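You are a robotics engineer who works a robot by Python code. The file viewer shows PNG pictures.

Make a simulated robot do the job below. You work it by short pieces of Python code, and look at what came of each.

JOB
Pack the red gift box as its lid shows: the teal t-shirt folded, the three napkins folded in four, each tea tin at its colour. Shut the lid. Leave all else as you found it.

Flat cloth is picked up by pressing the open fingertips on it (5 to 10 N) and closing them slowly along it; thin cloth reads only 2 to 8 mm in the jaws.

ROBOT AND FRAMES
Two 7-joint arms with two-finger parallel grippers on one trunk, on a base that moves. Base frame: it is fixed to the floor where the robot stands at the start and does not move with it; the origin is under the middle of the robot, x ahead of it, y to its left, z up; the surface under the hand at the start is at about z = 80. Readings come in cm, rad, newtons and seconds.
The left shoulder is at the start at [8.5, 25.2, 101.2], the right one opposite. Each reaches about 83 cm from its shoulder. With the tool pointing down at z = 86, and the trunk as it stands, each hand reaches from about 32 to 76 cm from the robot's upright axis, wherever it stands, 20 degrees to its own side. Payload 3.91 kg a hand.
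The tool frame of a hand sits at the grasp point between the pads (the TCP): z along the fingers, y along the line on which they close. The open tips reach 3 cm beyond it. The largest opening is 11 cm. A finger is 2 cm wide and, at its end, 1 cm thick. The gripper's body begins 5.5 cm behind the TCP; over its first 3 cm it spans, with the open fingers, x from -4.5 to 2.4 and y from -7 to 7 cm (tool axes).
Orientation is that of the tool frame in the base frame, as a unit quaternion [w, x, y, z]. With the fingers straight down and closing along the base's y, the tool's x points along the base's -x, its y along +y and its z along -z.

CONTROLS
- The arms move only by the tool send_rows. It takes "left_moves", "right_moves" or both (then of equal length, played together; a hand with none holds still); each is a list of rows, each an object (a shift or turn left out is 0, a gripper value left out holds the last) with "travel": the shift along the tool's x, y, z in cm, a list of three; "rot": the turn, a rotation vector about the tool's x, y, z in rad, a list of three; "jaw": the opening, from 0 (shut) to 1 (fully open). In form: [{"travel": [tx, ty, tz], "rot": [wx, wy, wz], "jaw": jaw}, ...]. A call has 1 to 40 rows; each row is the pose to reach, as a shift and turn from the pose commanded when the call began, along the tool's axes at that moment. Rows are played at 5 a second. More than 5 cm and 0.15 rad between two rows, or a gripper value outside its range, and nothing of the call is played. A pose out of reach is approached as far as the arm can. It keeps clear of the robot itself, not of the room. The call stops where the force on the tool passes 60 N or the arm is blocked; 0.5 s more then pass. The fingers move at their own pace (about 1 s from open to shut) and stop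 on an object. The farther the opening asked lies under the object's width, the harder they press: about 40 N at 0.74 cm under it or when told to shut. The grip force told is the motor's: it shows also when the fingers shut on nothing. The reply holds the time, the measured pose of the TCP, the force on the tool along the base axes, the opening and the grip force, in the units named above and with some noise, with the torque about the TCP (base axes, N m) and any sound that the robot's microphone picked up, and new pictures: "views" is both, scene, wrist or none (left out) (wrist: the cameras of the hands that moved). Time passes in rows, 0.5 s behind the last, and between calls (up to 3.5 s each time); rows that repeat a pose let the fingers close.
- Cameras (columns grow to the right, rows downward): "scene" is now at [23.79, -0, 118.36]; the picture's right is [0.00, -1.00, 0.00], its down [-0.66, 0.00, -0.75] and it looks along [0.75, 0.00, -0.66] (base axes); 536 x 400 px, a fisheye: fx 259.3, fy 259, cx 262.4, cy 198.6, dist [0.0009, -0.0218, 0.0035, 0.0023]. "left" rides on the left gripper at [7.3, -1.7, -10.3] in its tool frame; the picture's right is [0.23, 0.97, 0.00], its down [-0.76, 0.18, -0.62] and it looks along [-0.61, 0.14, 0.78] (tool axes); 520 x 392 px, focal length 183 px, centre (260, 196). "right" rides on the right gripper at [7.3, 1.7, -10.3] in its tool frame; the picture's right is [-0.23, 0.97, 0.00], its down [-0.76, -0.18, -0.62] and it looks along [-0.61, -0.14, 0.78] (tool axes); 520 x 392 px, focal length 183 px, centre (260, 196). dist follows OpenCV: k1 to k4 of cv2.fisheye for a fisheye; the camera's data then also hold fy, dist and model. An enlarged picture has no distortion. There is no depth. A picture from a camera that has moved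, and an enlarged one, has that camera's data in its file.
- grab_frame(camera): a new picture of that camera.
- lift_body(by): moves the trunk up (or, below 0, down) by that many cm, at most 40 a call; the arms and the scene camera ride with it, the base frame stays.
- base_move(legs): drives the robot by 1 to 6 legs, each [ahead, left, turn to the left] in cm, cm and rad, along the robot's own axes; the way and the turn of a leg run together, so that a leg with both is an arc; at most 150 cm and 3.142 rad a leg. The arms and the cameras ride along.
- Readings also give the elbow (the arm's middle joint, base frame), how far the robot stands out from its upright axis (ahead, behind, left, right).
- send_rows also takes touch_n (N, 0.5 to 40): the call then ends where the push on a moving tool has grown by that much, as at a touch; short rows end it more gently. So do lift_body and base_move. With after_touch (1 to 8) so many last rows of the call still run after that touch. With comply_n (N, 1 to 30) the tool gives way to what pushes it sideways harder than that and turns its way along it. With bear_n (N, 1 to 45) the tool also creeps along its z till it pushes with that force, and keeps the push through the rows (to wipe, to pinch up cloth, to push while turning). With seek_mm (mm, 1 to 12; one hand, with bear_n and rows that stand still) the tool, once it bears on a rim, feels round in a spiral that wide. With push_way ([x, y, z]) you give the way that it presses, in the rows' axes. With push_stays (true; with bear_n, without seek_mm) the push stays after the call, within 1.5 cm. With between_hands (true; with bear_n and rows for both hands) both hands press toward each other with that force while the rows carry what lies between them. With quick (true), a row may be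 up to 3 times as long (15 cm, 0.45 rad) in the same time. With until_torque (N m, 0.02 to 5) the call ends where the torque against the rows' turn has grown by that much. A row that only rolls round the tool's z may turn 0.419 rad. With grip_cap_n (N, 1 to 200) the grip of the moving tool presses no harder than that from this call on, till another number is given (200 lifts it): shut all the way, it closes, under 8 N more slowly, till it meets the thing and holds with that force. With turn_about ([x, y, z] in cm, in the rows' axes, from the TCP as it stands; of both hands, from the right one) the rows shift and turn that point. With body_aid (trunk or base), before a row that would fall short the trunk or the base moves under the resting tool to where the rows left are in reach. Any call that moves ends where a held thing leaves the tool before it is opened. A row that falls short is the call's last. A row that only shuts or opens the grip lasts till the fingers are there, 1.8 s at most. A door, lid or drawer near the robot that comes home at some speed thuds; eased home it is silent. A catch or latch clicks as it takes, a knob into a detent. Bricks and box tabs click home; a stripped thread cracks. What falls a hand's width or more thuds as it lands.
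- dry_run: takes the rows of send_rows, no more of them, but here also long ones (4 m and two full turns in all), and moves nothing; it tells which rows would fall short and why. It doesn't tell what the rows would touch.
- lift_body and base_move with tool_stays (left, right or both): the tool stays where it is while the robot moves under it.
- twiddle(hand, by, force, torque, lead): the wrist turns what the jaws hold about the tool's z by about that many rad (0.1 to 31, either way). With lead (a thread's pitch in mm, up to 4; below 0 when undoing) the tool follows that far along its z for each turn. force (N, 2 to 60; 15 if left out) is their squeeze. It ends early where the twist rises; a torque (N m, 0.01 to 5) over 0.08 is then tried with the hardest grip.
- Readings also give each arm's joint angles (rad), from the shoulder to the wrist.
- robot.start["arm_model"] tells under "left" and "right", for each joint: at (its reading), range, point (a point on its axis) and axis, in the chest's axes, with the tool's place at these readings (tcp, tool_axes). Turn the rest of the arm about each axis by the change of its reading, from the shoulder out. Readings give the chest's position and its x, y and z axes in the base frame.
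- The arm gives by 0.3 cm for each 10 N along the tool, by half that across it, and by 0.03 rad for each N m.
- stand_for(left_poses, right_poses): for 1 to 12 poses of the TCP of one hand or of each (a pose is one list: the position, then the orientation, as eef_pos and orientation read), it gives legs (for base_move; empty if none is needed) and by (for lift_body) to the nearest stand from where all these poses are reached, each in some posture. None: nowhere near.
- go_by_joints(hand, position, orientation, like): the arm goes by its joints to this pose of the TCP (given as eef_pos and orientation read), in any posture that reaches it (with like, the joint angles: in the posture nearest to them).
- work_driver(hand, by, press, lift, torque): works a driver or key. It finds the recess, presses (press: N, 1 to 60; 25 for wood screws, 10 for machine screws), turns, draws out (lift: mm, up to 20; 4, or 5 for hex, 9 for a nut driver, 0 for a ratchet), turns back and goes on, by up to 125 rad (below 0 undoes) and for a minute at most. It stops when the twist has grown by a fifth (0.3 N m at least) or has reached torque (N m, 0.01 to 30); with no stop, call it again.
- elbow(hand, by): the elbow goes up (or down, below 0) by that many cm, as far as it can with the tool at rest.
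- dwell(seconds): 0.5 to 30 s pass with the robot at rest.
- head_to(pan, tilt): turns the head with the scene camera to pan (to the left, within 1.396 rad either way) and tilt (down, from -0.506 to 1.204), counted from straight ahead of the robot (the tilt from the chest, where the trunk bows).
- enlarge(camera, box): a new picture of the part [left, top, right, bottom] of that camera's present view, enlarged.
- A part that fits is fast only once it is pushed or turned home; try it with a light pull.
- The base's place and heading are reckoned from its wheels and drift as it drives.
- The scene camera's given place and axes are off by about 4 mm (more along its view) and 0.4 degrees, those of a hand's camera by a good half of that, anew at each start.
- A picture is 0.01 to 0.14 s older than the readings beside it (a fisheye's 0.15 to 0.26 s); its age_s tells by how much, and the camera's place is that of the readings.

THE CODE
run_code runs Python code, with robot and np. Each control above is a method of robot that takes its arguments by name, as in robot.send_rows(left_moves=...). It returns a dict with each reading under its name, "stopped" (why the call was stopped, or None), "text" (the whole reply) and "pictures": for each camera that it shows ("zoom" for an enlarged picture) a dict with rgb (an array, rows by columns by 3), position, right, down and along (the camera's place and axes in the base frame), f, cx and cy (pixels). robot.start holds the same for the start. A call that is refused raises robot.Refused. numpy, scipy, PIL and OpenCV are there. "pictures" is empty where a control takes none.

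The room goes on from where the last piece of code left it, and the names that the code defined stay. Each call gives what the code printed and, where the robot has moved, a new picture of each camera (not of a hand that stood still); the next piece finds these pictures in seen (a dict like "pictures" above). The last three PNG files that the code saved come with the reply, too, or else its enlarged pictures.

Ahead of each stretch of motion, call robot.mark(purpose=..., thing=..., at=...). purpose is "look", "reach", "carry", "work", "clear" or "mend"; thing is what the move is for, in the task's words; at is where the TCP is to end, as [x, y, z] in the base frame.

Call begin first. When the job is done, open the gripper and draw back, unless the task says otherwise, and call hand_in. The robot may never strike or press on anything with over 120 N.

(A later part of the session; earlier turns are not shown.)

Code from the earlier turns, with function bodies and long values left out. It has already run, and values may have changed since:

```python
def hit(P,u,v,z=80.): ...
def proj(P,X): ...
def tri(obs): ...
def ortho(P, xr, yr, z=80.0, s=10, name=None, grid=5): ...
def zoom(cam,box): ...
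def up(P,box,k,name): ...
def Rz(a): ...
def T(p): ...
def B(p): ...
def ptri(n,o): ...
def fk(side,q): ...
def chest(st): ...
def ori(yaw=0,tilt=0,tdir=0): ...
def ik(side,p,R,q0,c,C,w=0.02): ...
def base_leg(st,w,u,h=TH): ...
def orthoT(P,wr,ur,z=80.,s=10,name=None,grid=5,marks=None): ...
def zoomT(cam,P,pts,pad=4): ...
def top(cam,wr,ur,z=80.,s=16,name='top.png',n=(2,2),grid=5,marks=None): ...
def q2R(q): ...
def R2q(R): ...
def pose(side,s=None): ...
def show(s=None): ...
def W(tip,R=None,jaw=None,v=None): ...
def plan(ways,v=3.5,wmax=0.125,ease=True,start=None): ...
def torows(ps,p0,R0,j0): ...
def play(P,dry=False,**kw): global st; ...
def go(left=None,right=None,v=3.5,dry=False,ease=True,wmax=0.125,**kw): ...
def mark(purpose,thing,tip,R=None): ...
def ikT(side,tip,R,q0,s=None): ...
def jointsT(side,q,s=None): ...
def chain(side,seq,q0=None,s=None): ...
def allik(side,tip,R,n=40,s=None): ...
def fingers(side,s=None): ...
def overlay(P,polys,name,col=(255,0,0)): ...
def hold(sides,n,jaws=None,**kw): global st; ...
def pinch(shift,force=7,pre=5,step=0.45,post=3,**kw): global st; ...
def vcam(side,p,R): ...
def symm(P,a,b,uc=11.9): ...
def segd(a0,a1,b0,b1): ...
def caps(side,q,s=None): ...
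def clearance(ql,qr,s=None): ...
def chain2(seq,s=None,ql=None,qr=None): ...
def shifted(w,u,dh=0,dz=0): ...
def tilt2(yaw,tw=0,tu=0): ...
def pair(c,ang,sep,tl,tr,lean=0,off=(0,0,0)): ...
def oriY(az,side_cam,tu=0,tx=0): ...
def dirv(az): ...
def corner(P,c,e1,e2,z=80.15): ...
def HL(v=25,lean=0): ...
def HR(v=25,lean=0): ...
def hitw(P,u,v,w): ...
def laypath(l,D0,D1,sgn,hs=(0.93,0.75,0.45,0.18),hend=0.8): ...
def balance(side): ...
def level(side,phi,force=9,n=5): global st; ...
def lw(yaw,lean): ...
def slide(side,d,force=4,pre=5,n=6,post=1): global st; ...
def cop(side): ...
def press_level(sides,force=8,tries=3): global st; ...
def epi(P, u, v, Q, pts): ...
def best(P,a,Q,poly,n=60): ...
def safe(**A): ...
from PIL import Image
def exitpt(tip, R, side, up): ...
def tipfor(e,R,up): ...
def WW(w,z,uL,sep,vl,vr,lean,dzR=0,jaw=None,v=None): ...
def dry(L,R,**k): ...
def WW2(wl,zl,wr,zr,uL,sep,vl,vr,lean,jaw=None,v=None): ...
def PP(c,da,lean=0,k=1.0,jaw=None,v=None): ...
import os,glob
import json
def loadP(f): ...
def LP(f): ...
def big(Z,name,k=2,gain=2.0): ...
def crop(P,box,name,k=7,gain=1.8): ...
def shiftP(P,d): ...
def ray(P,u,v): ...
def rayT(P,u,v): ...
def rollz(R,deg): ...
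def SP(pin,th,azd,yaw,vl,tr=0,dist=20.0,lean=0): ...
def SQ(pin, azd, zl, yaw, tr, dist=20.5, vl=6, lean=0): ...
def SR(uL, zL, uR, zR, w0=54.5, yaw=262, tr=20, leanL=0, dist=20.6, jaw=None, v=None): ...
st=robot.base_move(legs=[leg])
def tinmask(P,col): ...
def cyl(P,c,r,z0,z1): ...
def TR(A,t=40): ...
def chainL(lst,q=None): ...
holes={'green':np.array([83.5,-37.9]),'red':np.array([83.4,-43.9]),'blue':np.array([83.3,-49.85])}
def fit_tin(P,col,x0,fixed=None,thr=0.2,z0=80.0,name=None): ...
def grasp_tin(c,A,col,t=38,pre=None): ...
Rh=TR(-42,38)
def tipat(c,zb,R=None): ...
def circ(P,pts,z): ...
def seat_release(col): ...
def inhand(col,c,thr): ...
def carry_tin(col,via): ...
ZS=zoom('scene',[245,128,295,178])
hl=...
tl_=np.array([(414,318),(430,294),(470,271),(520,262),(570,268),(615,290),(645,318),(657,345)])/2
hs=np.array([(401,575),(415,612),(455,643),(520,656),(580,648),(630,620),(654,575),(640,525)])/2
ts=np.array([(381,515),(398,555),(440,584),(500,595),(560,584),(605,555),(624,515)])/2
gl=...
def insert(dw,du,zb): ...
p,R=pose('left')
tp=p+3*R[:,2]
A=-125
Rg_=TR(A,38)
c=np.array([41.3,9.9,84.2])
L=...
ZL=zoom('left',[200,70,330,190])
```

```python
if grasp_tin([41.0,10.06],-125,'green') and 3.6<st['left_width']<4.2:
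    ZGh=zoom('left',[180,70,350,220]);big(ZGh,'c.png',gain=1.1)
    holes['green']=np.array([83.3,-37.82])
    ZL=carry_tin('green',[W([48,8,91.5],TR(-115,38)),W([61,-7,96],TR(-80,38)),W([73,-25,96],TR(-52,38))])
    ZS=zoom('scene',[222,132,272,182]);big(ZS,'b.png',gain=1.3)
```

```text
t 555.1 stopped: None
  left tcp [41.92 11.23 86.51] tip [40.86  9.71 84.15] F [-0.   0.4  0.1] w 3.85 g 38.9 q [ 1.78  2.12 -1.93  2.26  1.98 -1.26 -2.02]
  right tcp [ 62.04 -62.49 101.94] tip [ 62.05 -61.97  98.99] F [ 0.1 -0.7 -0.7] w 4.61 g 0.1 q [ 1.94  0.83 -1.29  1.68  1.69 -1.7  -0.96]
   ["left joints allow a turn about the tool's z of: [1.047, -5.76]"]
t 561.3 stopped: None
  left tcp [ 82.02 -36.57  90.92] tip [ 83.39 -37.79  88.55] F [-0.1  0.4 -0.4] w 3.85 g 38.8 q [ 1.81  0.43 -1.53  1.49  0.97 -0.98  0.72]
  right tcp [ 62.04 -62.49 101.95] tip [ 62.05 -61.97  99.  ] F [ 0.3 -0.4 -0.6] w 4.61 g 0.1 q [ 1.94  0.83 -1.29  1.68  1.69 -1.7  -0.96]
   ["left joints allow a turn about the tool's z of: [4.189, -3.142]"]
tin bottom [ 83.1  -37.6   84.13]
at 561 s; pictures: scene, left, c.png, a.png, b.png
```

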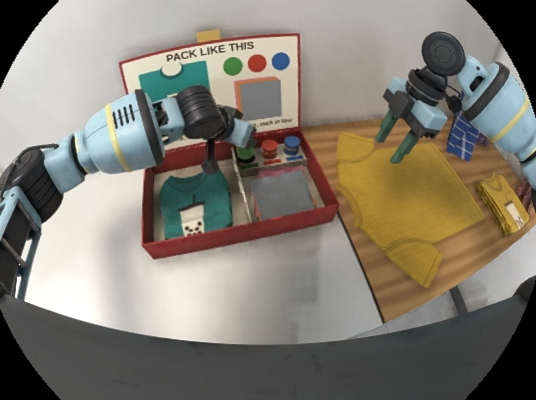

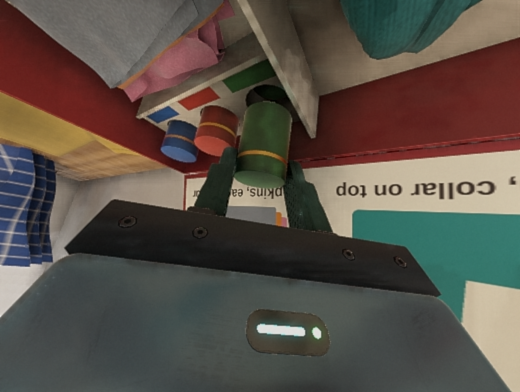

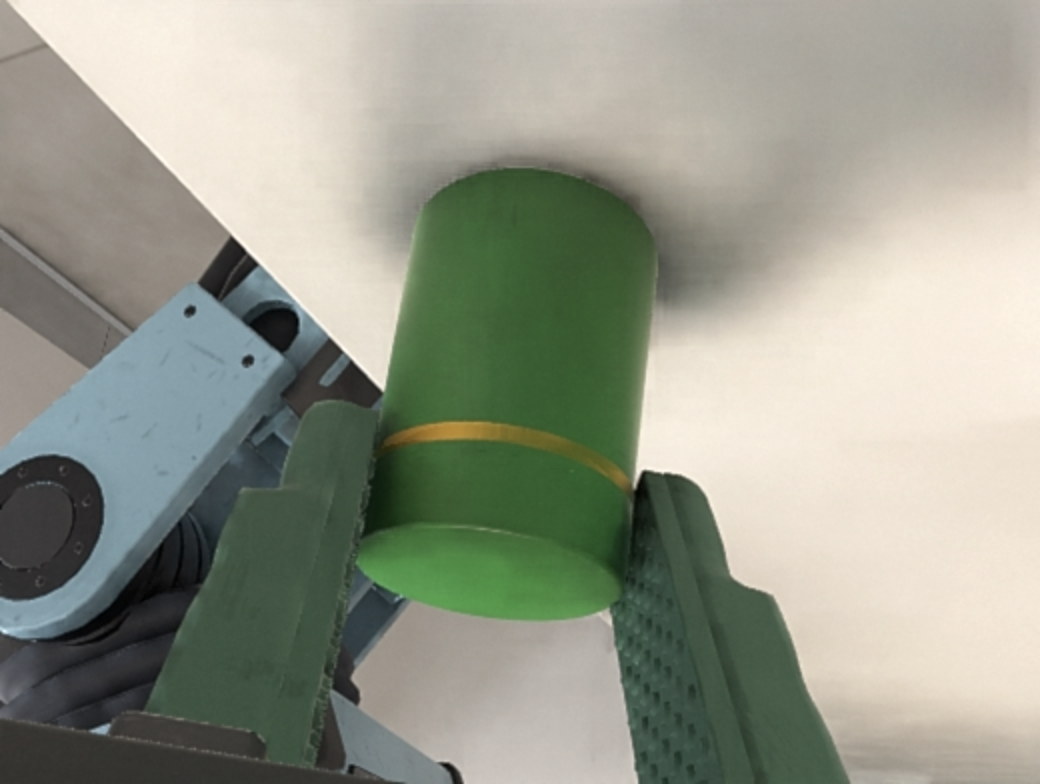

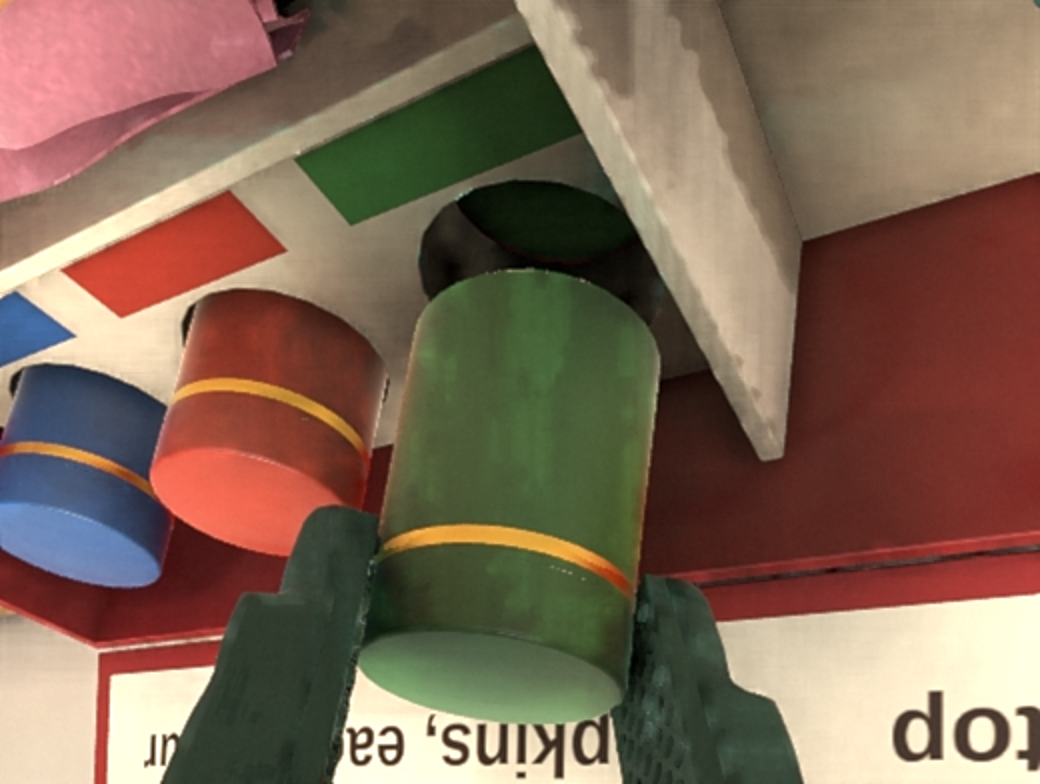

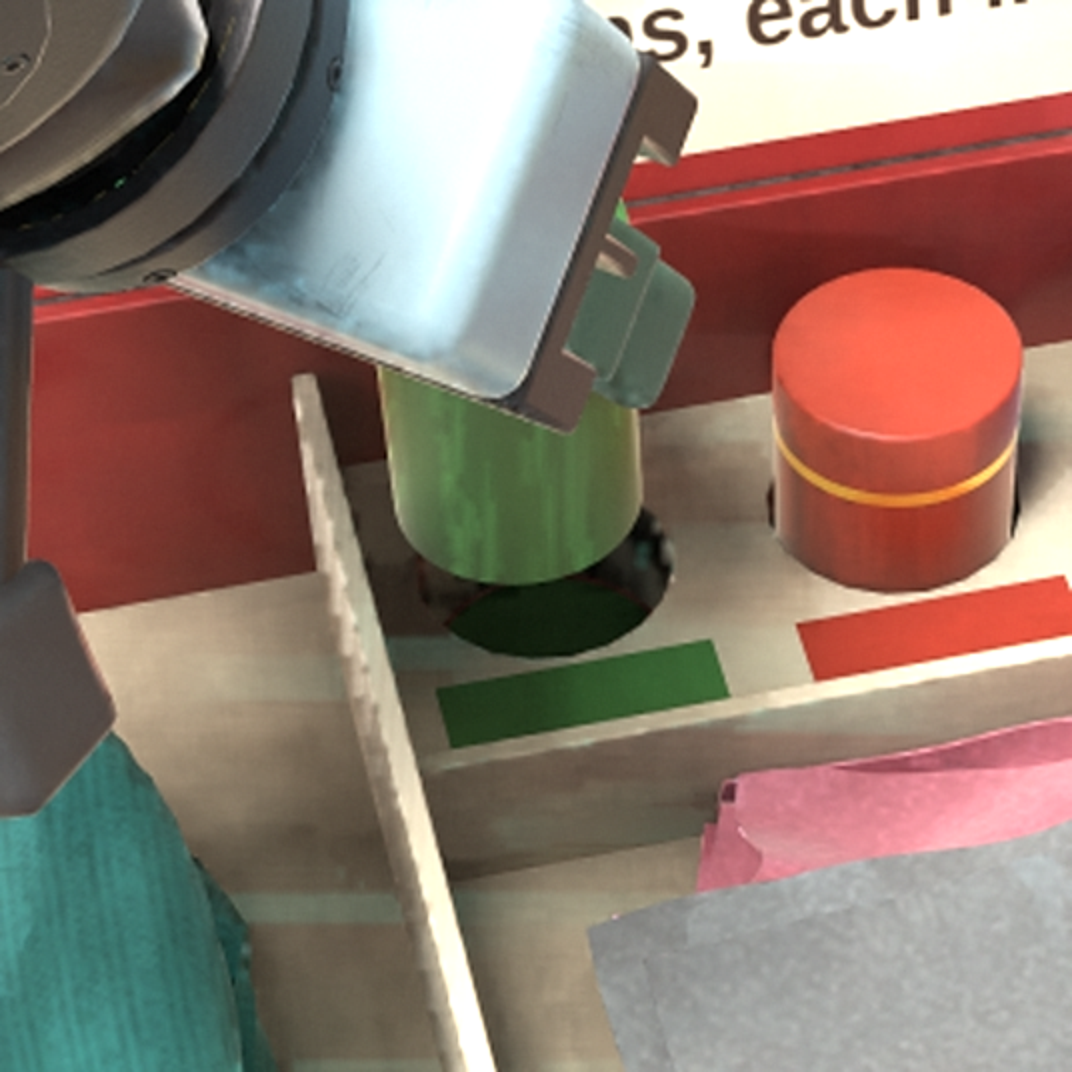

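```python
hl=np.array([(418,262),(424,232),(455,198),(490,183),(525,180),(570,186),(610,203),(428,296),(663,290)])/2
tl_=np.array([(416,325),(432,300),(472,277),(522,268),(572,274),(617,296),(647,324),(659,352)])/2
hs=np.array([(419,580),(434,615),(475,646),(540,658),(600,648),(648,618),(675,570),(660,522)])/2
ts=np.array([(396,505),(415,545),(458,574),(515,585),(575,574),(620,545),(641,500)])/2
for zt in(84.1,84.2,84.3,84.4):
    cl,rl=circ(ZL,hl,82.45);ctl,rtl=circ(ZL,tl_,zt);ch,rh=circ(ZS,hs,82.45);ct,rt=circ(ZS,ts,zt)
    print(zt,'left: hole',cl.round(2),round(rl,2),'tin',ctl.round(2),'offset',(cl-ctl).round(2),'r',round(rtl,2),'| scene offset',(ch-ct).round(2),'r %.2f %.2f'%(rh,rt))
```

```text
84.1 left: hole [ 83.2  -37.77] 2.1 tin [ 83.18 -37.58] offset [ 0.02 -0.19] r 2.05 | scene offset [-0.03 -0.36] r 2.16 2.02
84.2 left: hole [ 83.2  -37.77] 2.1 tin [ 83.07 -37.5 ] offset [ 0.13 -0.27] r 2.03 | scene offset [ 0.07 -0.37] r 2.16 2.02
84.3 left: hole [ 83.2  -37.77] 2.1 tin [ 82.96 -37.43] offset [ 0.23 -0.34] r 2.01 | scene offset [ 0.17 -0.39] r 2.16 2.01
84.4 left: hole [ 83.2  -37.77] 2.1 tin [ 82.86 -37.35] offset [ 0.34 -0.42] r 1.99 | scene offset [ 0.27 -0.41] r 2.16 2.01
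at 561 s; pictures: none, as the robot has not moved
```

```python
p,R=pose('left');tp=p+3*R[:,2];t1=tp+[0.21,-0.36,0];zb=84.27
safe(left=[W(t1+[0,0,82.95-zb],Rh,v=0.5),W(t1+[0,0,82.1-zb],Rh,v=0.25),W(t1+[0,0,80.65-zb],Rh,v=0.4)],v=0.8,touch_n=3);show()
p,R=pose('left');print('tin bottom z',zb+(p+3*R[:,2])[2]-tp[2])
ZL=zoom('left',[170,60,360,210]);big(ZL,'a.png',gain=1.3)
ZT=zoom('scene',[175,15,245,85]);big(ZT,'b.png',gain=1.1)
```

```text
t 564.4 stopped: None
  left tcp [ 82.24 -36.93  87.32] tip [ 83.61 -38.17  84.95] F [ 0.3  0.6 -0.2] w 3.85 g 39.1 q [ 1.75  0.4  -1.54  1.44  0.91 -0.92  0.73]
  right tcp [ 62.04 -62.49 101.94] tip [ 62.05 -61.97  98.99] F [ 0.3 -0.4 -0.5] w 4.61 g 0.0 q [ 1.94  0.83 -1.29  1.68  1.69 -1.7  -0.96]
   ["left joints allow a turn about the tool's z of: [4.363, -3.142]"]
tin bottom z 80.67525468986808
at 564 s; pictures: scene, left, a.png, b.png
```

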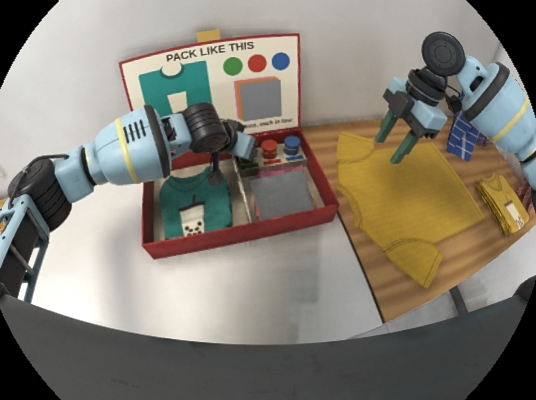

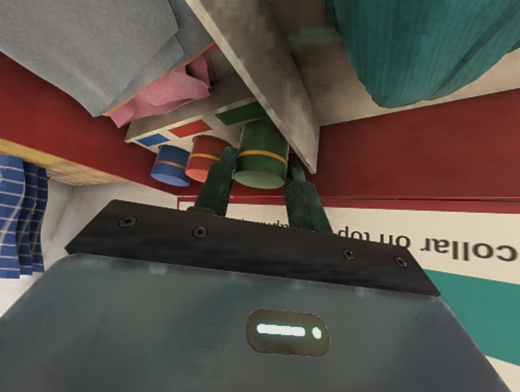

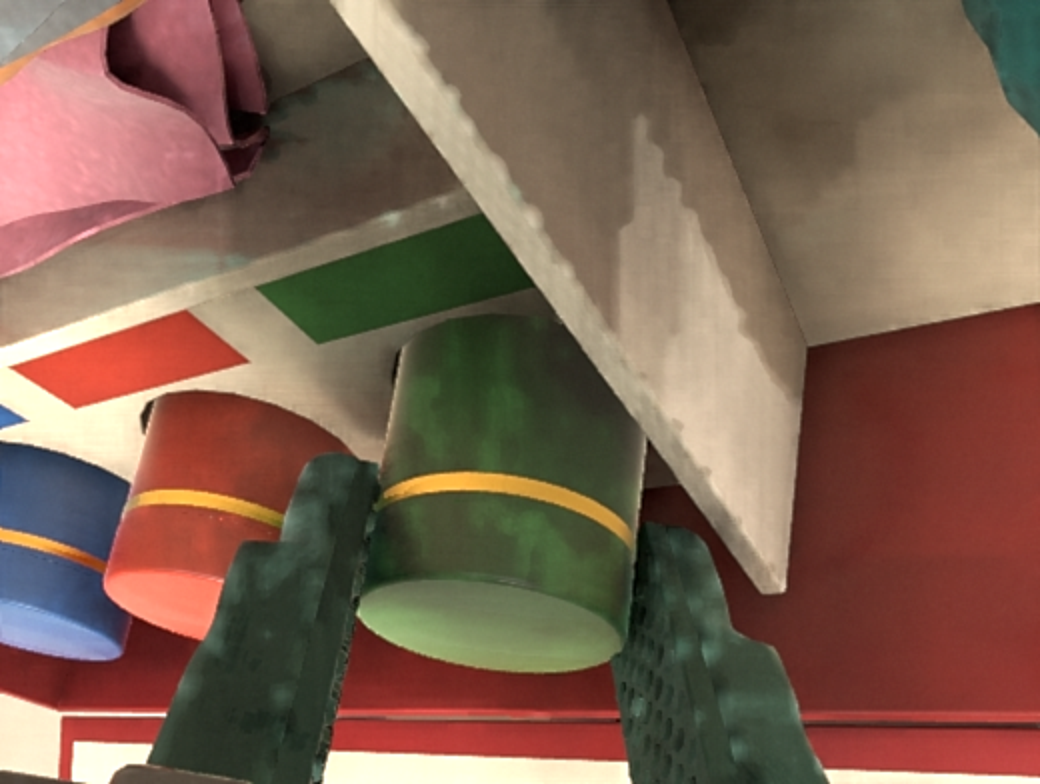

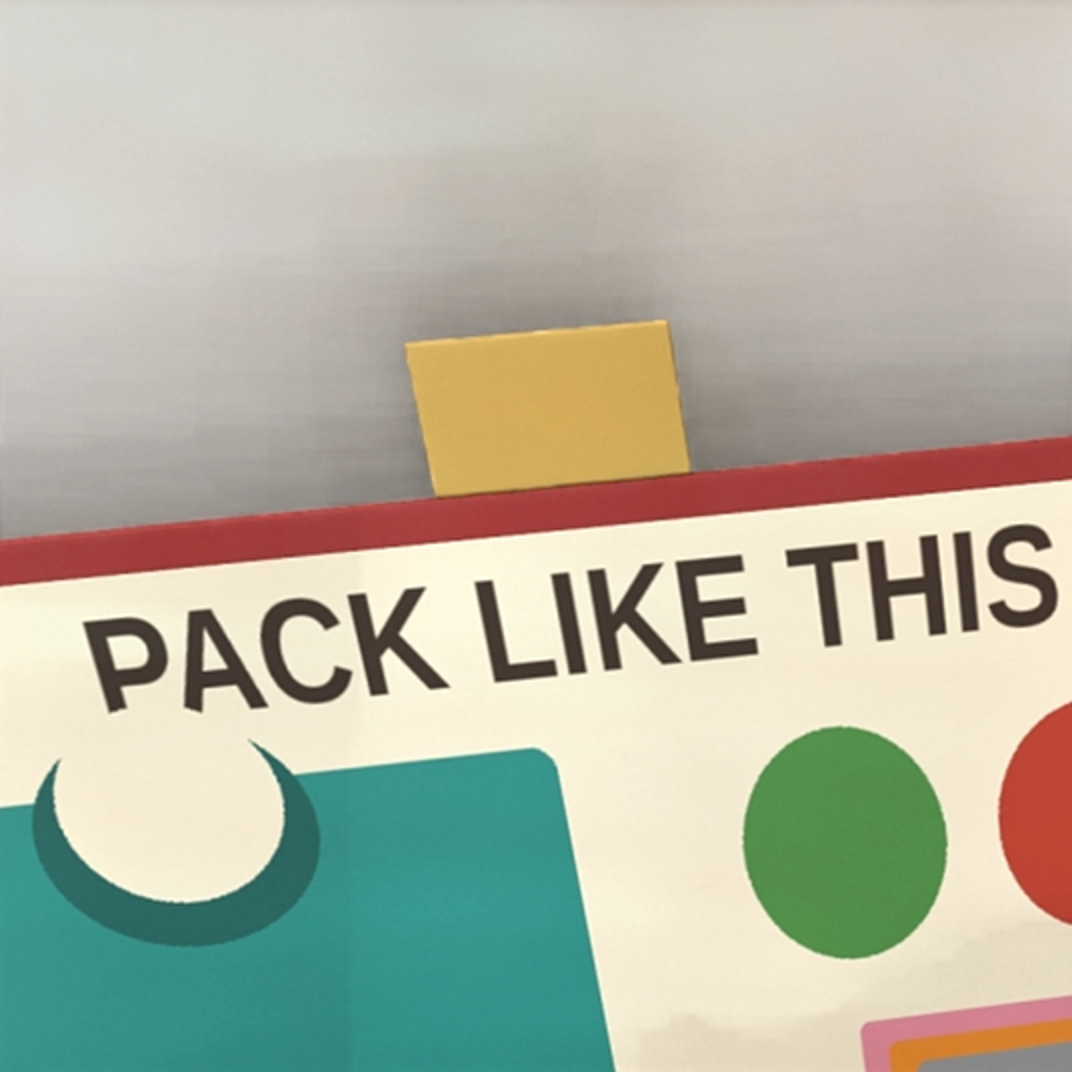

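```python
p,R=pose('left');tp=p+3*R[:,2]
mark('clear','green tea tin',tp-4*Rh[:,2],Rh);hold(['left'],3,jaws=[4.2,4.5,4.5]);show()
ZT=zoom('scene',[175,15,245,85]);ZA=zoom('scene',[100,45,150,95]);ZBb=zoom('scene',[272,15,322,65])
Image.fromarray(np.hstack([ZA['rgb'],ZBb['rgb']])).save('a.png')
ZC=zoom('scene',[275,110,325,160]);big(ZC,'b.png',k=1,gain=1.2)
for nm,uv in [('tab tl',(405,343)),('tab tr',(666,321)),('tab br',(690,472)),('tab bl',(436,495))]:
    print(nm,*[T(hitw(ZT,uv[0]/2,uv[1]/2,w_)).round(1) if False else np.round(hitw(ZT,uv[0]/2,uv[1]/2,w_),1) for w_ in(89,91,93)])
```

```text
t 565.3 stopped: None
  left tcp [ 82.23 -36.96  87.32] tip [ 83.62 -38.19  84.96] F [0.2 0.5 0.2] w 4.46 g 0.1 q [ 1.75  0.41 -1.54  1.44  0.9  -0.92  0.74]
  right tcp [ 62.04 -62.49 101.94] tip [ 62.05 -61.97  98.99] F [ 0.3 -0.5 -0.5] w 4.61 g 0.0 q [ 1.94  0.83 -1.29  1.68  1.69 -1.7  -0.96]
   ["left joints allow a turn about the tool's z of: [4.363, -3.142]"]
tab tl [ 89.  -30.9 115.5] [ 91.  -30.9 114.9] [ 93.  -30.9 114.3]
tab tr [ 89.  -35.5 115.4] [ 91.  -35.7 114.8] [ 93.  -35.9 114.2]
tab br [ 89.  -35.6 113.1] [ 91.  -35.8 112.4] [ 93.  -36.  111.7]
tab bl [ 89.  -30.9 113.1] [ 91.  -30.9 112.5] [ 93.  -30.9 111.8]
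at 565 s; pictures: scene, left, a.png, b.png
```

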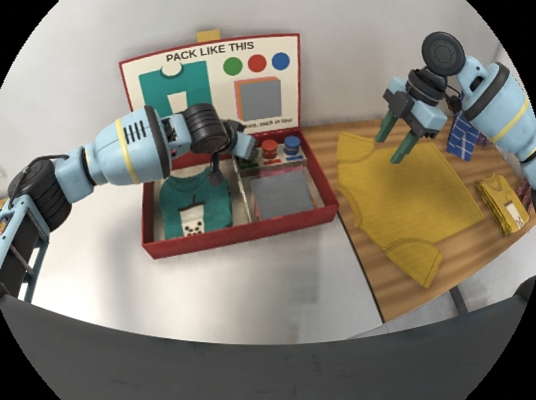

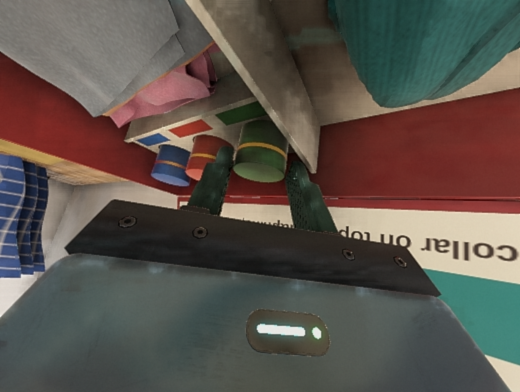

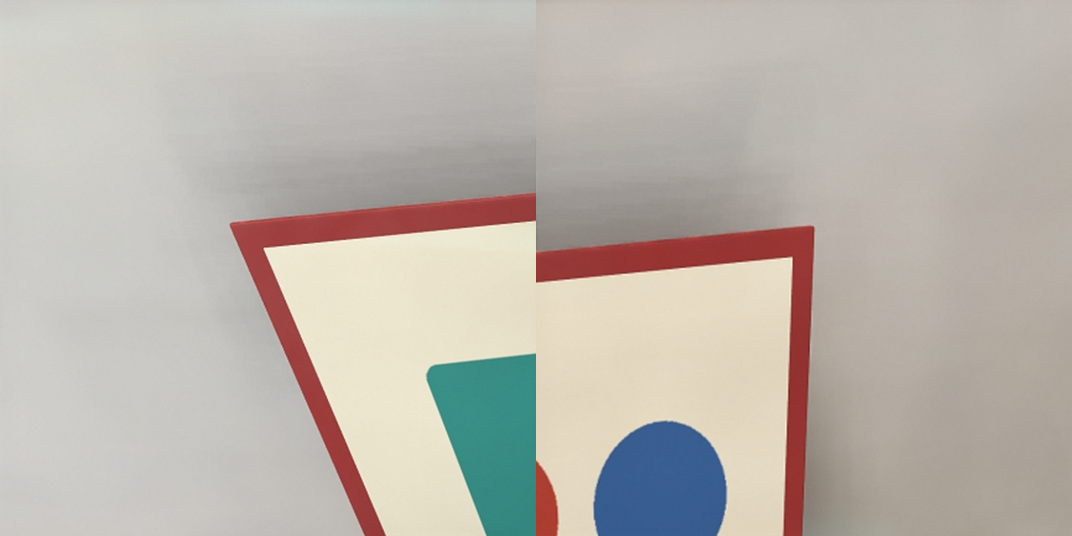

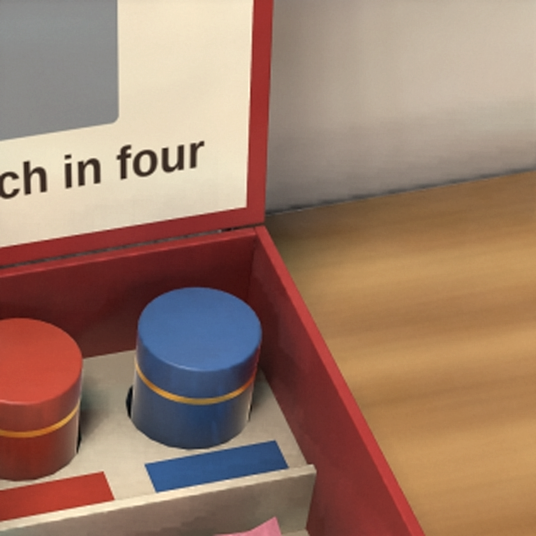

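```python
ZD=zoom('scene',[130,230,170,270]);ZE=zoom('scene',[312,190,352,230])
Image.fromarray(np.hstack([ZD['rgb'],ZE['rgb']])).save('a.png')
hr=T(hit(ZC,265,226,87.0));print('hinge right',hr)
for w_ in(90,91,92,93): print(w_,hitw(ZA,230,223,w_).round(2),hitw(ZBb,814-536,226,w_).round(2))
def lidpose(phi,t,H=(86.7,87.2),r=27.6,uc=-32.7,fwd=0.8,yaw=0):
    R=ori(yaw,t,0);g=np.array([H[0]-r*np.cos(np.radians(phi)),uc,H[1]+r*np.sin(np.radians(phi))]);return W(g+fwd*R[:,2],R)
for t0,t1 in((35,25),(38,15),(40,10)):
    g=lidpose(101,t0);pre=g['tip']-6*g['R'][:,2]
    L=[W(tp-3.5*Rh[:,2],Rh,4.5,v=1.3),W([78,-33,98],TR(-30,37),6),W([81,-32.7,112],TR(-8,t0),7),W(pre,g['R'],7),g]+[lidpose(ph,t0+(t1-t0)*(101-ph)/101) for ph in(85,70,55,40,25,12,0)]
    print(t0,t1,dry(L,None,v=4.5))
```

```text
hinge right [ 85.77 -54.21  87.  ]
90 [ 90.   -13.45 112.81] [ 90.   -53.35 112.64]
91 [ 91.   -13.14 112.48] [ 91.   -53.78 112.3 ]
92 [ 92.   -12.83 112.14] [ 92.   -54.2  111.96]
93 [ 93.   -12.52 111.81] [ 93.   -54.63 111.62]
35 25 (28, ['every row is in reach'])
38 15 (28, ['every row is in reach'])
40 10 (28, ['every row is in reach'])
at 565 s; pictures: scene, a.png
```

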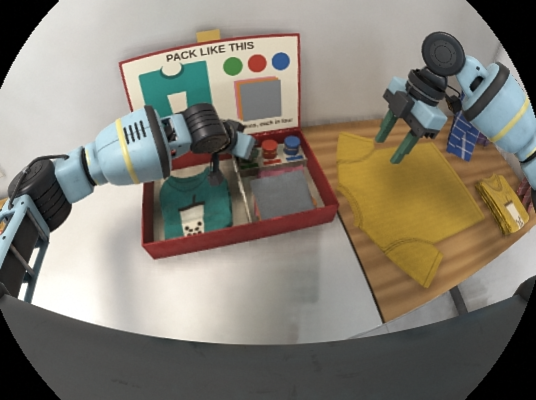

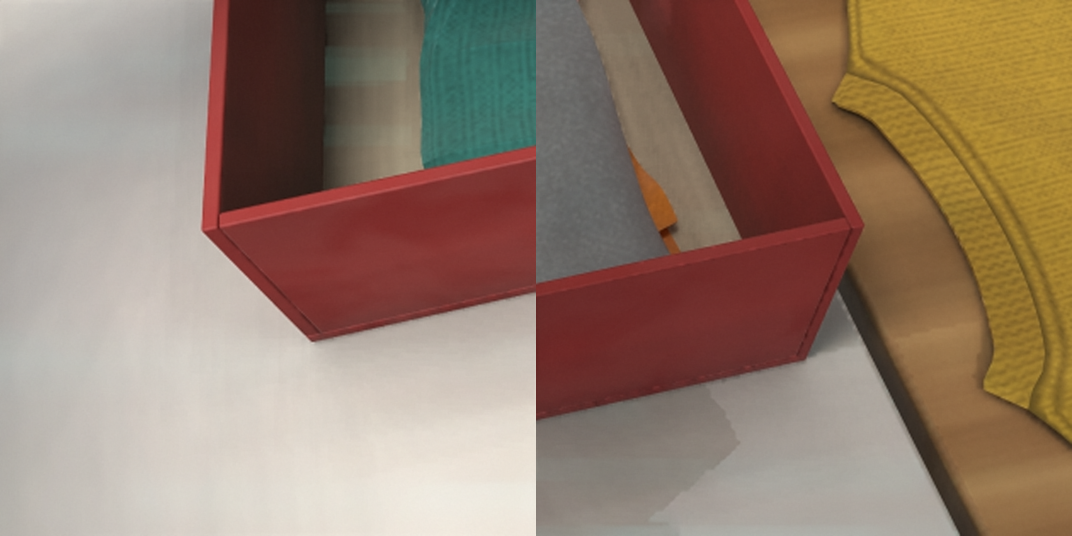

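```python
fl_=T(hit(ZD,202,230,87.0));fr_=T(hit(ZE,863-536,224,87.0));print('front corners',fl_,fr_,'width',np.linalg.norm(fl_-fr_),'depth',hr[0]-fr_[0])
g=lidpose(104,36,r=27.8);print(g['tip']);pre=g['tip']-7*g['R'][:,2]
L=[W(tp-3.5*Rh[:,2],Rh,4.5,v=1.3),W([78,-33,98],TR(-30,37),6),W([82,-32.7,112],TR(-8,36),7),W(pre,g['R'],7.2)]
mark('reach','lid',g['tip'],g['R'])
safe(left=L,v=3.2);show()
ZL=zoom('left',[170,60,360,210]);big(ZL,'a.png',gain=1.1)
Ps=top('scene',(57,90),(-58,-9),z=82,s=22,grid=5)
```

```text
front corners [ 60.94 -12.04  87.  ] [ 60.32 -53.79  87.  ] width 41.751119250526216 depth 25.453338994861213
[ 93.9  -32.7  113.53]
t 569.3 stopped: None
  left tcp [ 88.03 -32.51 121.6 ] tip [ 89.79 -32.52 119.17] F [-0.2  0.5  0. ] w 7.16 g 0.1 q [ 2.31  0.16 -1.34  0.96  1.1  -1.64  0.98]
  right tcp [ 62.04 -62.49 101.94] tip [ 62.05 -61.97  98.99] F [ 0.2 -0.6 -0.4] w 4.61 g 0.1 q [ 1.94  0.83 -1.29  1.68  1.69 -1.7  -0.96]
   ["left joints allow a turn about the tool's z of: [4.014, -2.094]"]
at 569 s; pictures: scene, left, a.png, top.png
```

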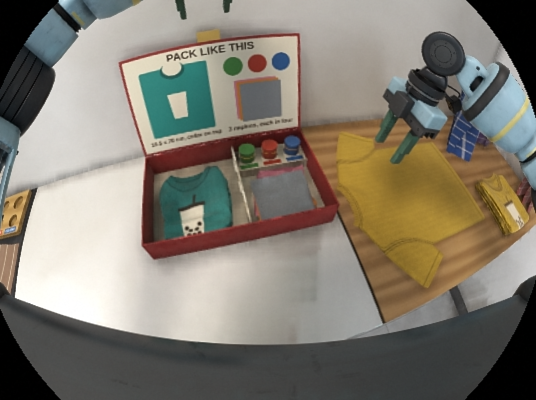

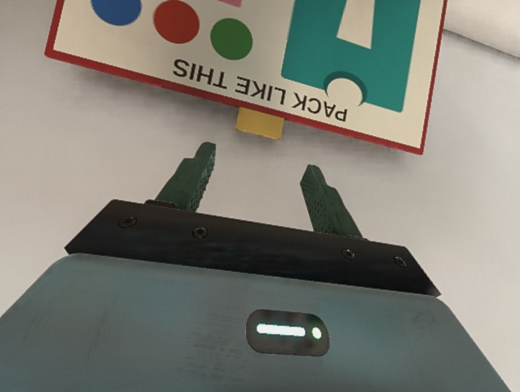

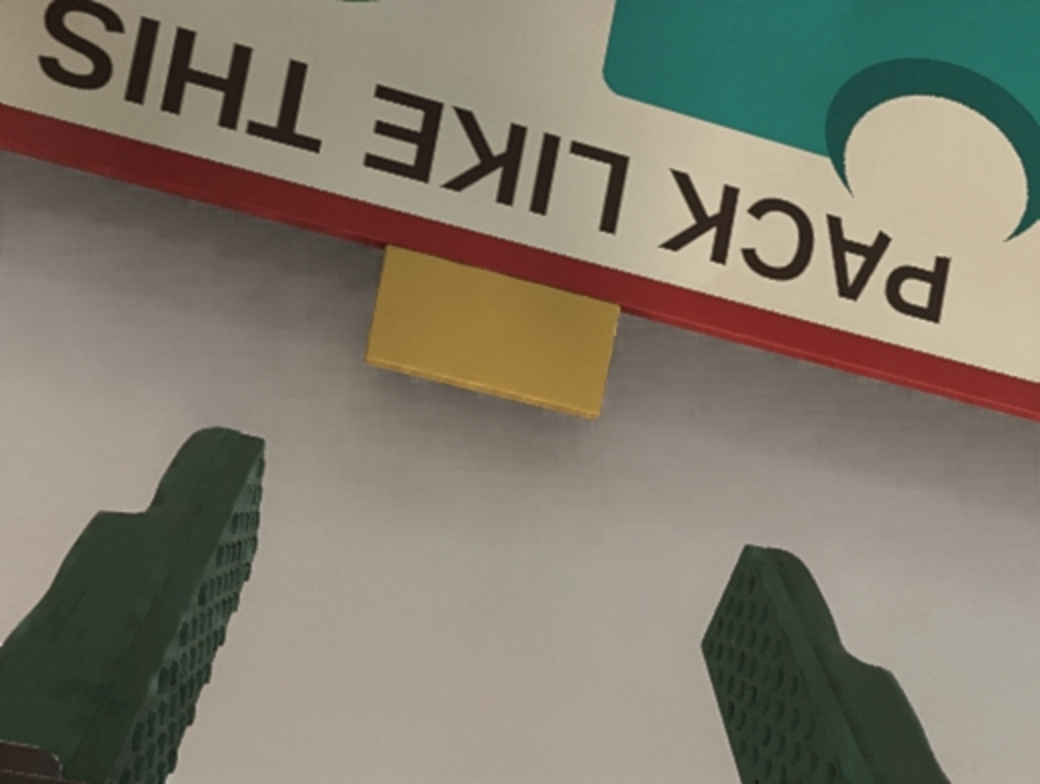

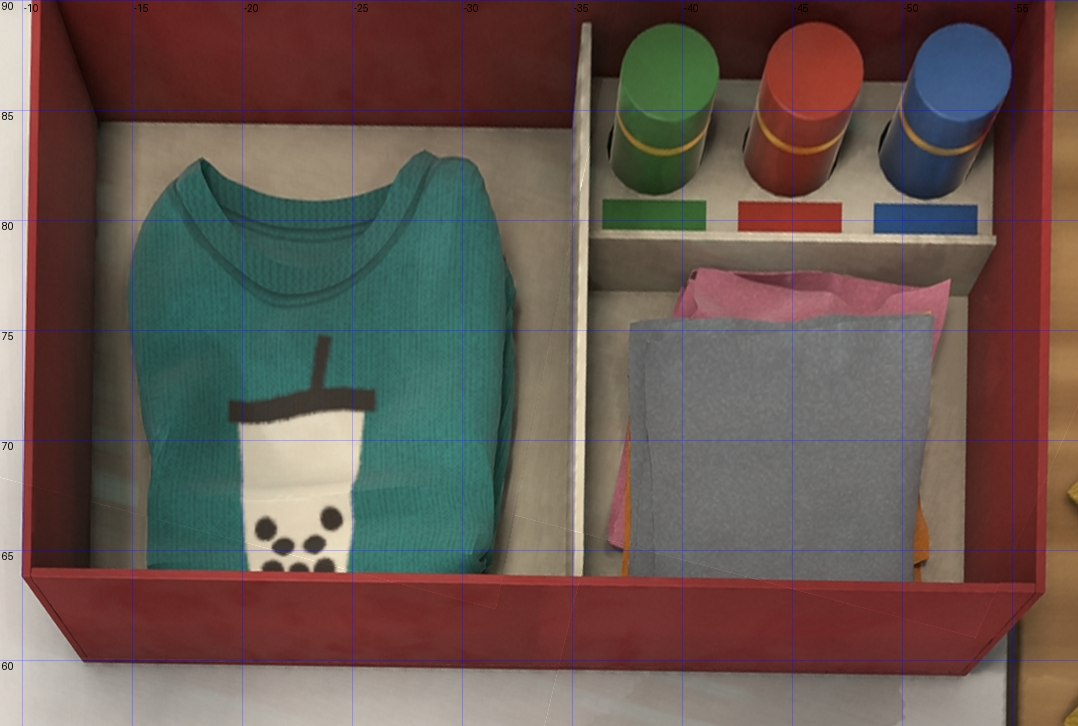

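```python
PL=robot.grab_frame(camera='left')['pictures']['left']
Z1_=zoom('left',[30,35,80,73]);Z2_=zoom('left',[395,132,445,170])
Image.fromarray(np.hstack([Z1_['rgb'],Z2_['rgb']])).save('a.png')
for w_ in(92,92.5,93,93.5,94):
    a_=hitw(PL,45,55.5,w_);b_=hitw(PL,422.5,155,w_);print(w_,a_.round(2),b_.round(2),'width %.2f'%np.linalg.norm(a_-b_))
ZS2=zoom('scene',[170,0,245,75])
ptri('tab tl',[(ZT,405/2,343/2),(ZL,598/2,415/2)]);ptri('tab tr',[(ZT,666/2,321/2),(ZL,366/2,362/2)]);ptri('tab br',[(ZT,690/2,472/2),(ZL,387/2,245/2)])
print('wall/table line',T(hit(PL,520,55,80.)),T(hit(PL,445,33,80.)))
```

```text
92 [ 92.   -52.9  111.73] [ 92.   -13.   112.18] width 39.91
92.5 [ 92.5  -53.49 111.29] [ 92.5  -12.33 111.76] width 41.16
93 [ 93.   -54.07 110.86] [ 93.   -11.67 111.34] width 42.40
93.5 [ 93.5  -54.65 110.42] [ 93.5  -11.   110.92] width 43.65
94 [ 94.   -55.24 109.99] [ 94.   -10.34 110.5 ] width 44.90
tab tl [ 91.7 -30.8 114.7] [[-3.4, -2.3], [-2.3, -2.5]]
tab tr [ 92.  -35.5 114.6] [[-7.8, -0.7], [-7.4, -3.1]]
tab br [ 91.6 -35.5 112.3] [[-7.6, -0.4], [-7.4, -3.1]]
wall/table line [94.62 18.3  80.  ] [95.43  0.66 80.  ]
at 569 s; pictures: a.png
```

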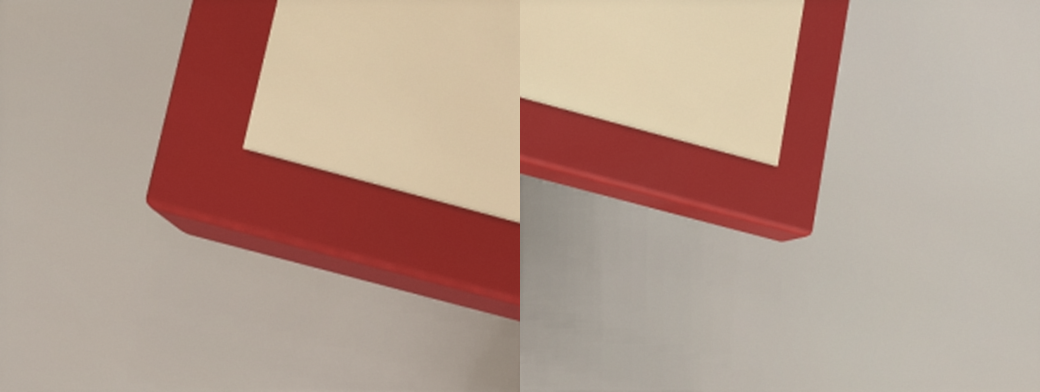

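```python
for w_ in(92.2,92.5,92.8):
    a_=hitw(Z1_,146,201,w_);b_=hitw(Z2_,812-520,234,w_);m=(a_+b_)/2
    print(w_,a_.round(2),b_.round(2),'width %.2f'%np.linalg.norm(a_-b_),'len from hinge(86.8,87.1) %.2f'%np.hypot(m[0]-86.8,m[2]-87.1))
# lid plane through hinge and top edge
Hh=np.array([86.8,87.1])
def onlid(P,u,v,topw,topz):
    o,d=rayT(P,u,v);e=np.array([topw,topz])-Hh;n=np.array([e[1],-e[0]]);s=((Hh-o[[0,2]])@n)/(d[[0,2]]@n);X=o+s*d;return X,np.hypot(X[0]-Hh[0],X[2]-Hh[1])
for nm,uv in[('tl',(599,412)),('tr',(366,358)),('br',(387,245)),('bl',(620,305))]: print(nm,*onlid(ZL,uv[0]/2,uv[1]/2,92.5,111.7))
```

```text
92.2 [ 92.2  -53.25 111.47] [ 92.2  -12.64 111.95] width 40.62 len from hinge(86.8,87.1) 25.20
92.5 [ 92.5  -53.61 111.21] [ 92.5  -12.23 111.69] width 41.37 len from hinge(86.8,87.1) 25.01
92.8 [ 92.8  -53.96 110.95] [ 92.8  -11.83 111.44] width 42.13 len from hinge(86.8,87.1) 24.83
tl [ 93.   -30.38 113.84] 27.451150271145007
tr [ 93.   -35.28 113.86] 27.47007841820912
br [ 92.46 -35.28 111.54] 25.089867533423334
bl [ 92.47 -30.33 111.56] 25.10924784353099
at 569 s; pictures: none, as the robot has not moved
```

```python
def lidW(phi,dr=0,du=0,v=None):
    f=(103.8-phi)/103.8;t=36-14*f;r=26.7+0.25*f+dr;a=np.radians(phi);R=ori(0,t,0)
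    g=np.array([86.65-r*np.cos(a)+0.17*np.sin(a),-32.8+0.35*f+du,86.9+r*np.sin(a)+0.17*np.cos(a)])
    return W(g+(0.6+0.5*f)*R[:,2],R,v=v)
g=lidW(103.8);print(g['tip'],lidW(0)['tip'])
mark('reach','lid',g['tip'],g['R'])
safe(left=[W(g['tip']-2.5*g['R'][:,2],g['R'],6.8),W(g['tip'],g['R'],6.4,v=0.8)],v=1.5,touch_n=4);show()
ZL=zoom('left',[170,80,360,230]);big(ZL,'a.png',gain=1.1)
ZS2=zoom('scene',[175,5,245,75]);big(ZS2,'b.png',k=1,gain=1.1)
```

```text
[ 93.54 -32.8  112.3 ] [ 60.11 -32.45  86.05]
t 573.2 stopped: None
  left tcp [ 91.79 -32.88 114.68] tip [ 93.56 -32.87 112.25] F [-0.3  0.4  0. ] w 6.37 g 0.0 q [ 2.2   0.13 -1.38  0.86  1.04 -1.49  0.95]
  right tcp [ 62.04 -62.49 101.94] tip [ 62.05 -61.97  98.99] F [ 0.2 -0.6 -0.7] w 4.61 g 0.0 q [ 1.94  0.83 -1.29  1.68  1.69 -1.7  -0.96]
   ["left joints allow a turn about the tool's z of: [4.014, -2.094]"]
at 573 s; pictures: scene, left, a.png, b.png
```

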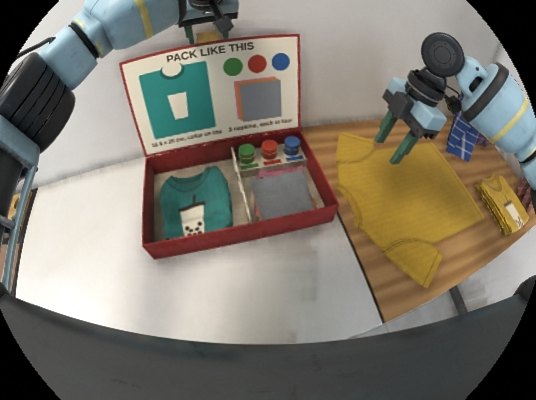

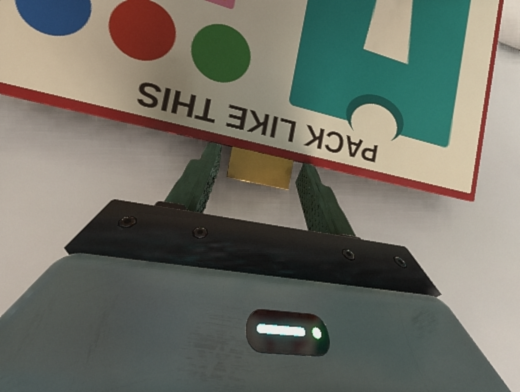

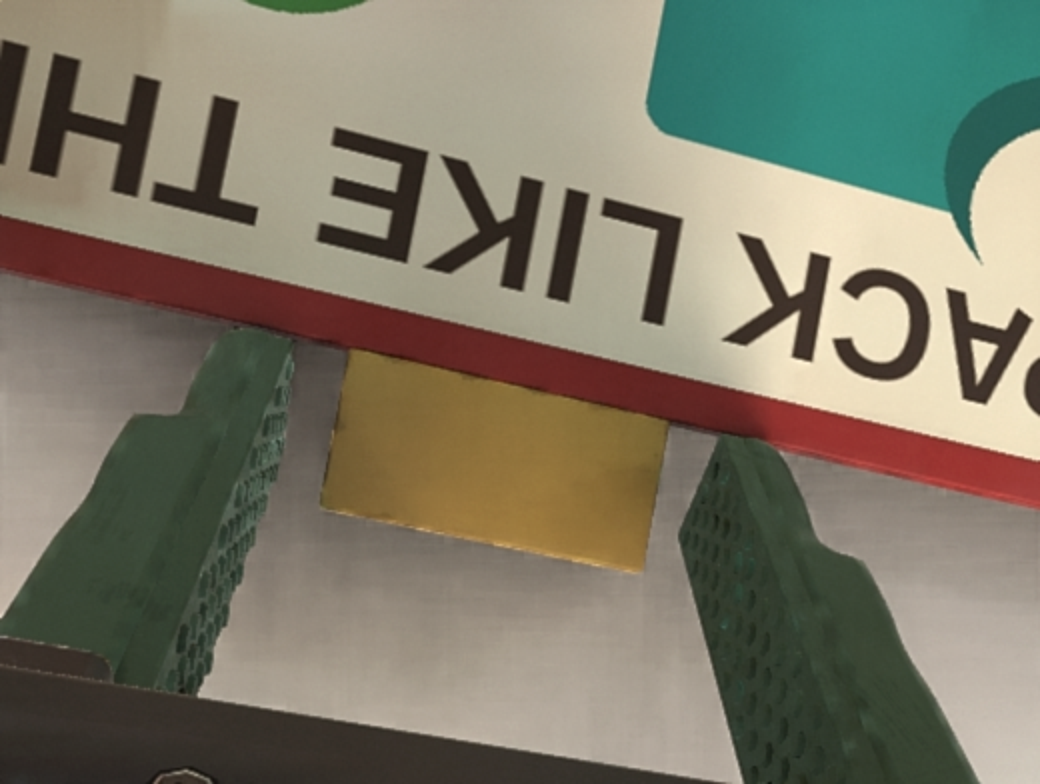

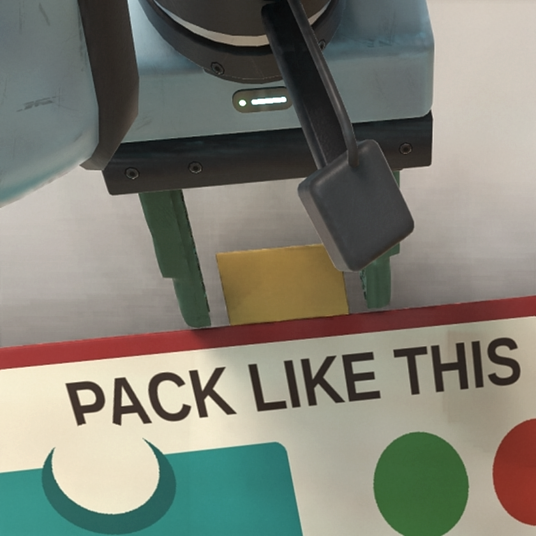

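```python
zs=sorted(glob.glob('pics/*_zoom.json'),key=lambda f:int(f[5:].split('_')[0]))[-16:]
Zp=None
for f in zs:
    d=json.load(open(f));c=T(np.array(d['position']))
    if abs(c[2]-125.6)<1 and c[0]>70 and 480<d['f']<520: Zp=LP(f);print(f,c,d['f'])
p,R=pose('left');tp=p+3*R[:,2]
for nm,a_,b_ in[('tl',(599,414),(642,571)),('tr',(366,360),(320,508)),('br',(387,245),(348,350)),('bl',(620,305),(668,421))]:
    X=ptri(nm,[(Zp,a_[0]/2,a_[1]/2),(ZL,b_[0]/2,b_[1]/2)]);print('   in tool',R.T@(X-tp))
```

```text
Traceback (most recent call last):
  File "code238", line 8, in <module>
    X=ptri(nm,[(Zp,a_[0]/2,a_[1]/2),(ZL,b_[0]/2,b_[1]/2)]);print('   in tool',R.T@(X-tp))
  File "code8", line 6, in ptri
    X,e=tri(o); print(n,T(X).round(1),[list(map(float,i)) for i in e]); return T(X)
        ~~~^^^
  File "code3", line 29, in tri
    d=ray(P,u,v);M=np.eye(3)-np.outer(d,d);A+=M;b+=M@np.array(P['position'])
AttributeError: 'NoneType' object has no attribute 'get'
at 573 s; pictures: none, as the robot has not moved
```

```python
for f in zs:
    d=json.load(open(f));c=T(np.array(d['position']));print(f,c.round(1),round(d['f']))
    if c[0]>70 and c[2]>124 and 400<d['f']<600 and Zp is None: Zp=LP(f)
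for nm,a_,b_ in[('tl',(599,414),(642,571)),('tr',(366,360),(320,508)),('br',(387,245),(348,350)),('bl',(620,305),(668,421))]:
    X=ptri(nm,[(Zp,a_[0]/2,a_[1]/2),(ZL,b_[0]/2,b_[1]/2)]);print('   in tool',R.T@(X-tp))
```

```text
pics/1051_zoom.json [ 35.6 -30.3 131.1] 1214
pics/1052_zoom.json [ 35.6 -30.3 131.1] 1454
pics/1053_zoom.json [ 35.6 -30.3 131.1] 1693
pics/1054_zoom.json [ 35.6 -30.3 131.1] 2000
pics/1056_zoom.json [ 35.6 -30.3 131.1] 2000
pics/1057_zoom.json [ 35.6 -30.3 131.1] 2000
pics/1064_zoom.json [ 76.  -34.2 125.6] 478
pics/1066_zoom.json [ 35.6 -30.3 131.1] 1047
pics/1067_zoom.json [ 35.6 -30.3 131.1] 1040
pics/1068_zoom.json [ 35.6 -30.3 131.1] 1222
pics/1069_zoom.json [ 35.6 -30.3 131.1] 1209
pics/1072_zoom.json [ 76.  -34.2 125.6] 1886
pics/1073_zoom.json [ 76.  -34.2 125.6] 1886
pics/1074_zoom.json [ 35.6 -30.3 131.1] 1030
pics/1077_zoom.json [ 79.8 -34.6 118.7] 478
pics/1078_zoom.json [ 35.5 -30.3 131.2] 1137
tl [ 93.1 -30.4 113.8] [[-0.5, 0.1], [0.7, -0.1]]
   in tool [-0.57  2.51 -1.53]
tr [ 93.2 -35.3 113.8] [[-0.7, -0.1], [0.9, 0.1]]
   in tool [-0.58 -2.43 -1.49]
br [ 92.4 -35.3 111.6] [[-0.8, -0.2], [1.0, 0.2]]
   in tool [ 1.33 -2.43 -0.18]
bl [ 92.5 -30.3 111.5] [[-0.9, 0.2], [1.3, -0.3]]
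   in tool [ 1.25  2.53 -0.02]
at 573 s; pictures: none, as the robot has not moved
```

```python
PIV=np.array([0.12,0,-0.77]);tp2=tp-0.2*R[:,2]+0.04*R[:,1];G0=tp2+R@PIV;HG=np.array([86.65,86.9])
r0=np.hypot(G0[0]-HG[0],G0[2]-HG[1]);ph0=np.degrees(np.arctan2(G0[2]-HG[1],HG[0]-G0[0]));print(G0,r0,ph0)
def lidW(phi,dr=0,v=None):
    f=(ph0-phi)/ph0;t=36-14*f;r=r0+0.2*f+dr;a=np.radians(phi);R=ori(0,t,0)
    g=np.array([HG[0]-r*np.cos(a),G0[1]+0.35*f,HG[1]+r*np.sin(a)])
    return W(g-R@PIV+0.25*max(0,(30-phi)/30)*R[:,2],R,v=v)
mark('work','lid',lidW(0.4)['tip'],lidW(0.4)['R'])
go(left=[W(tp2,R,5.6,v=0.1)],ease=False,grip_cap_n=12)
hold(['left'],6,jaws=[5.0,4.5,4.2,4.2,4.2,4.2],grip_cap_n=12);show()
if 4.6<st['left_width']<5.2:
    safe(left=[lidW(ph) for ph in np.arange(ph0-5,59,-5)],v=1.3,wmax=0.1);show()
ZL=zoom('left',[170,80,360,230]);big(ZL,'a.png',gain=1.1)
```

```text
[ 92.89 -32.84 112.97] 26.803866637174675 103.46010515253857
t 576.4 stopped: None
  left tcp [ 91.7  -32.84 114.9 ] tip [ 93.47 -32.83 112.48] F [0.4 0.1 0.4] w 4.97 g 11.6 q [ 2.2   0.14 -1.37  0.87  1.04 -1.5   0.95]
  right tcp [ 62.04 -62.49 101.94] tip [ 62.05 -61.97  98.99] F [ 0.1 -0.5 -0.8] w 4.61 g 0.1 q [ 1.94  0.83 -1.29  1.68  1.69 -1.7  -0.96]
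   ["left joints allow a turn about the tool's z of: [4.014, -2.094]"]
t 580.3 stopped: None
  left tcp [ 73.35 -32.81 113.19] tip [ 74.89 -32.82 110.61] F [-1.9 -3.3  4. ] w 4.97 g 11.4 q [ 2.23  0.34 -1.39  1.68  1.25 -1.79  1.51]
  right tcp [ 61.99 -62.52 101.94] tip [ 62.   -62.    98.99] F [ 0.3 -0.5 -0.7] w 4.61 g 0.0 q [ 1.94  0.83 -1.29  1.68  1.69 -1.7  -0.96]
   ["left joints allow a turn about the tool's z of: [4.538, -1.571]"]
at 580 s; pictures: scene, left, a.png
```

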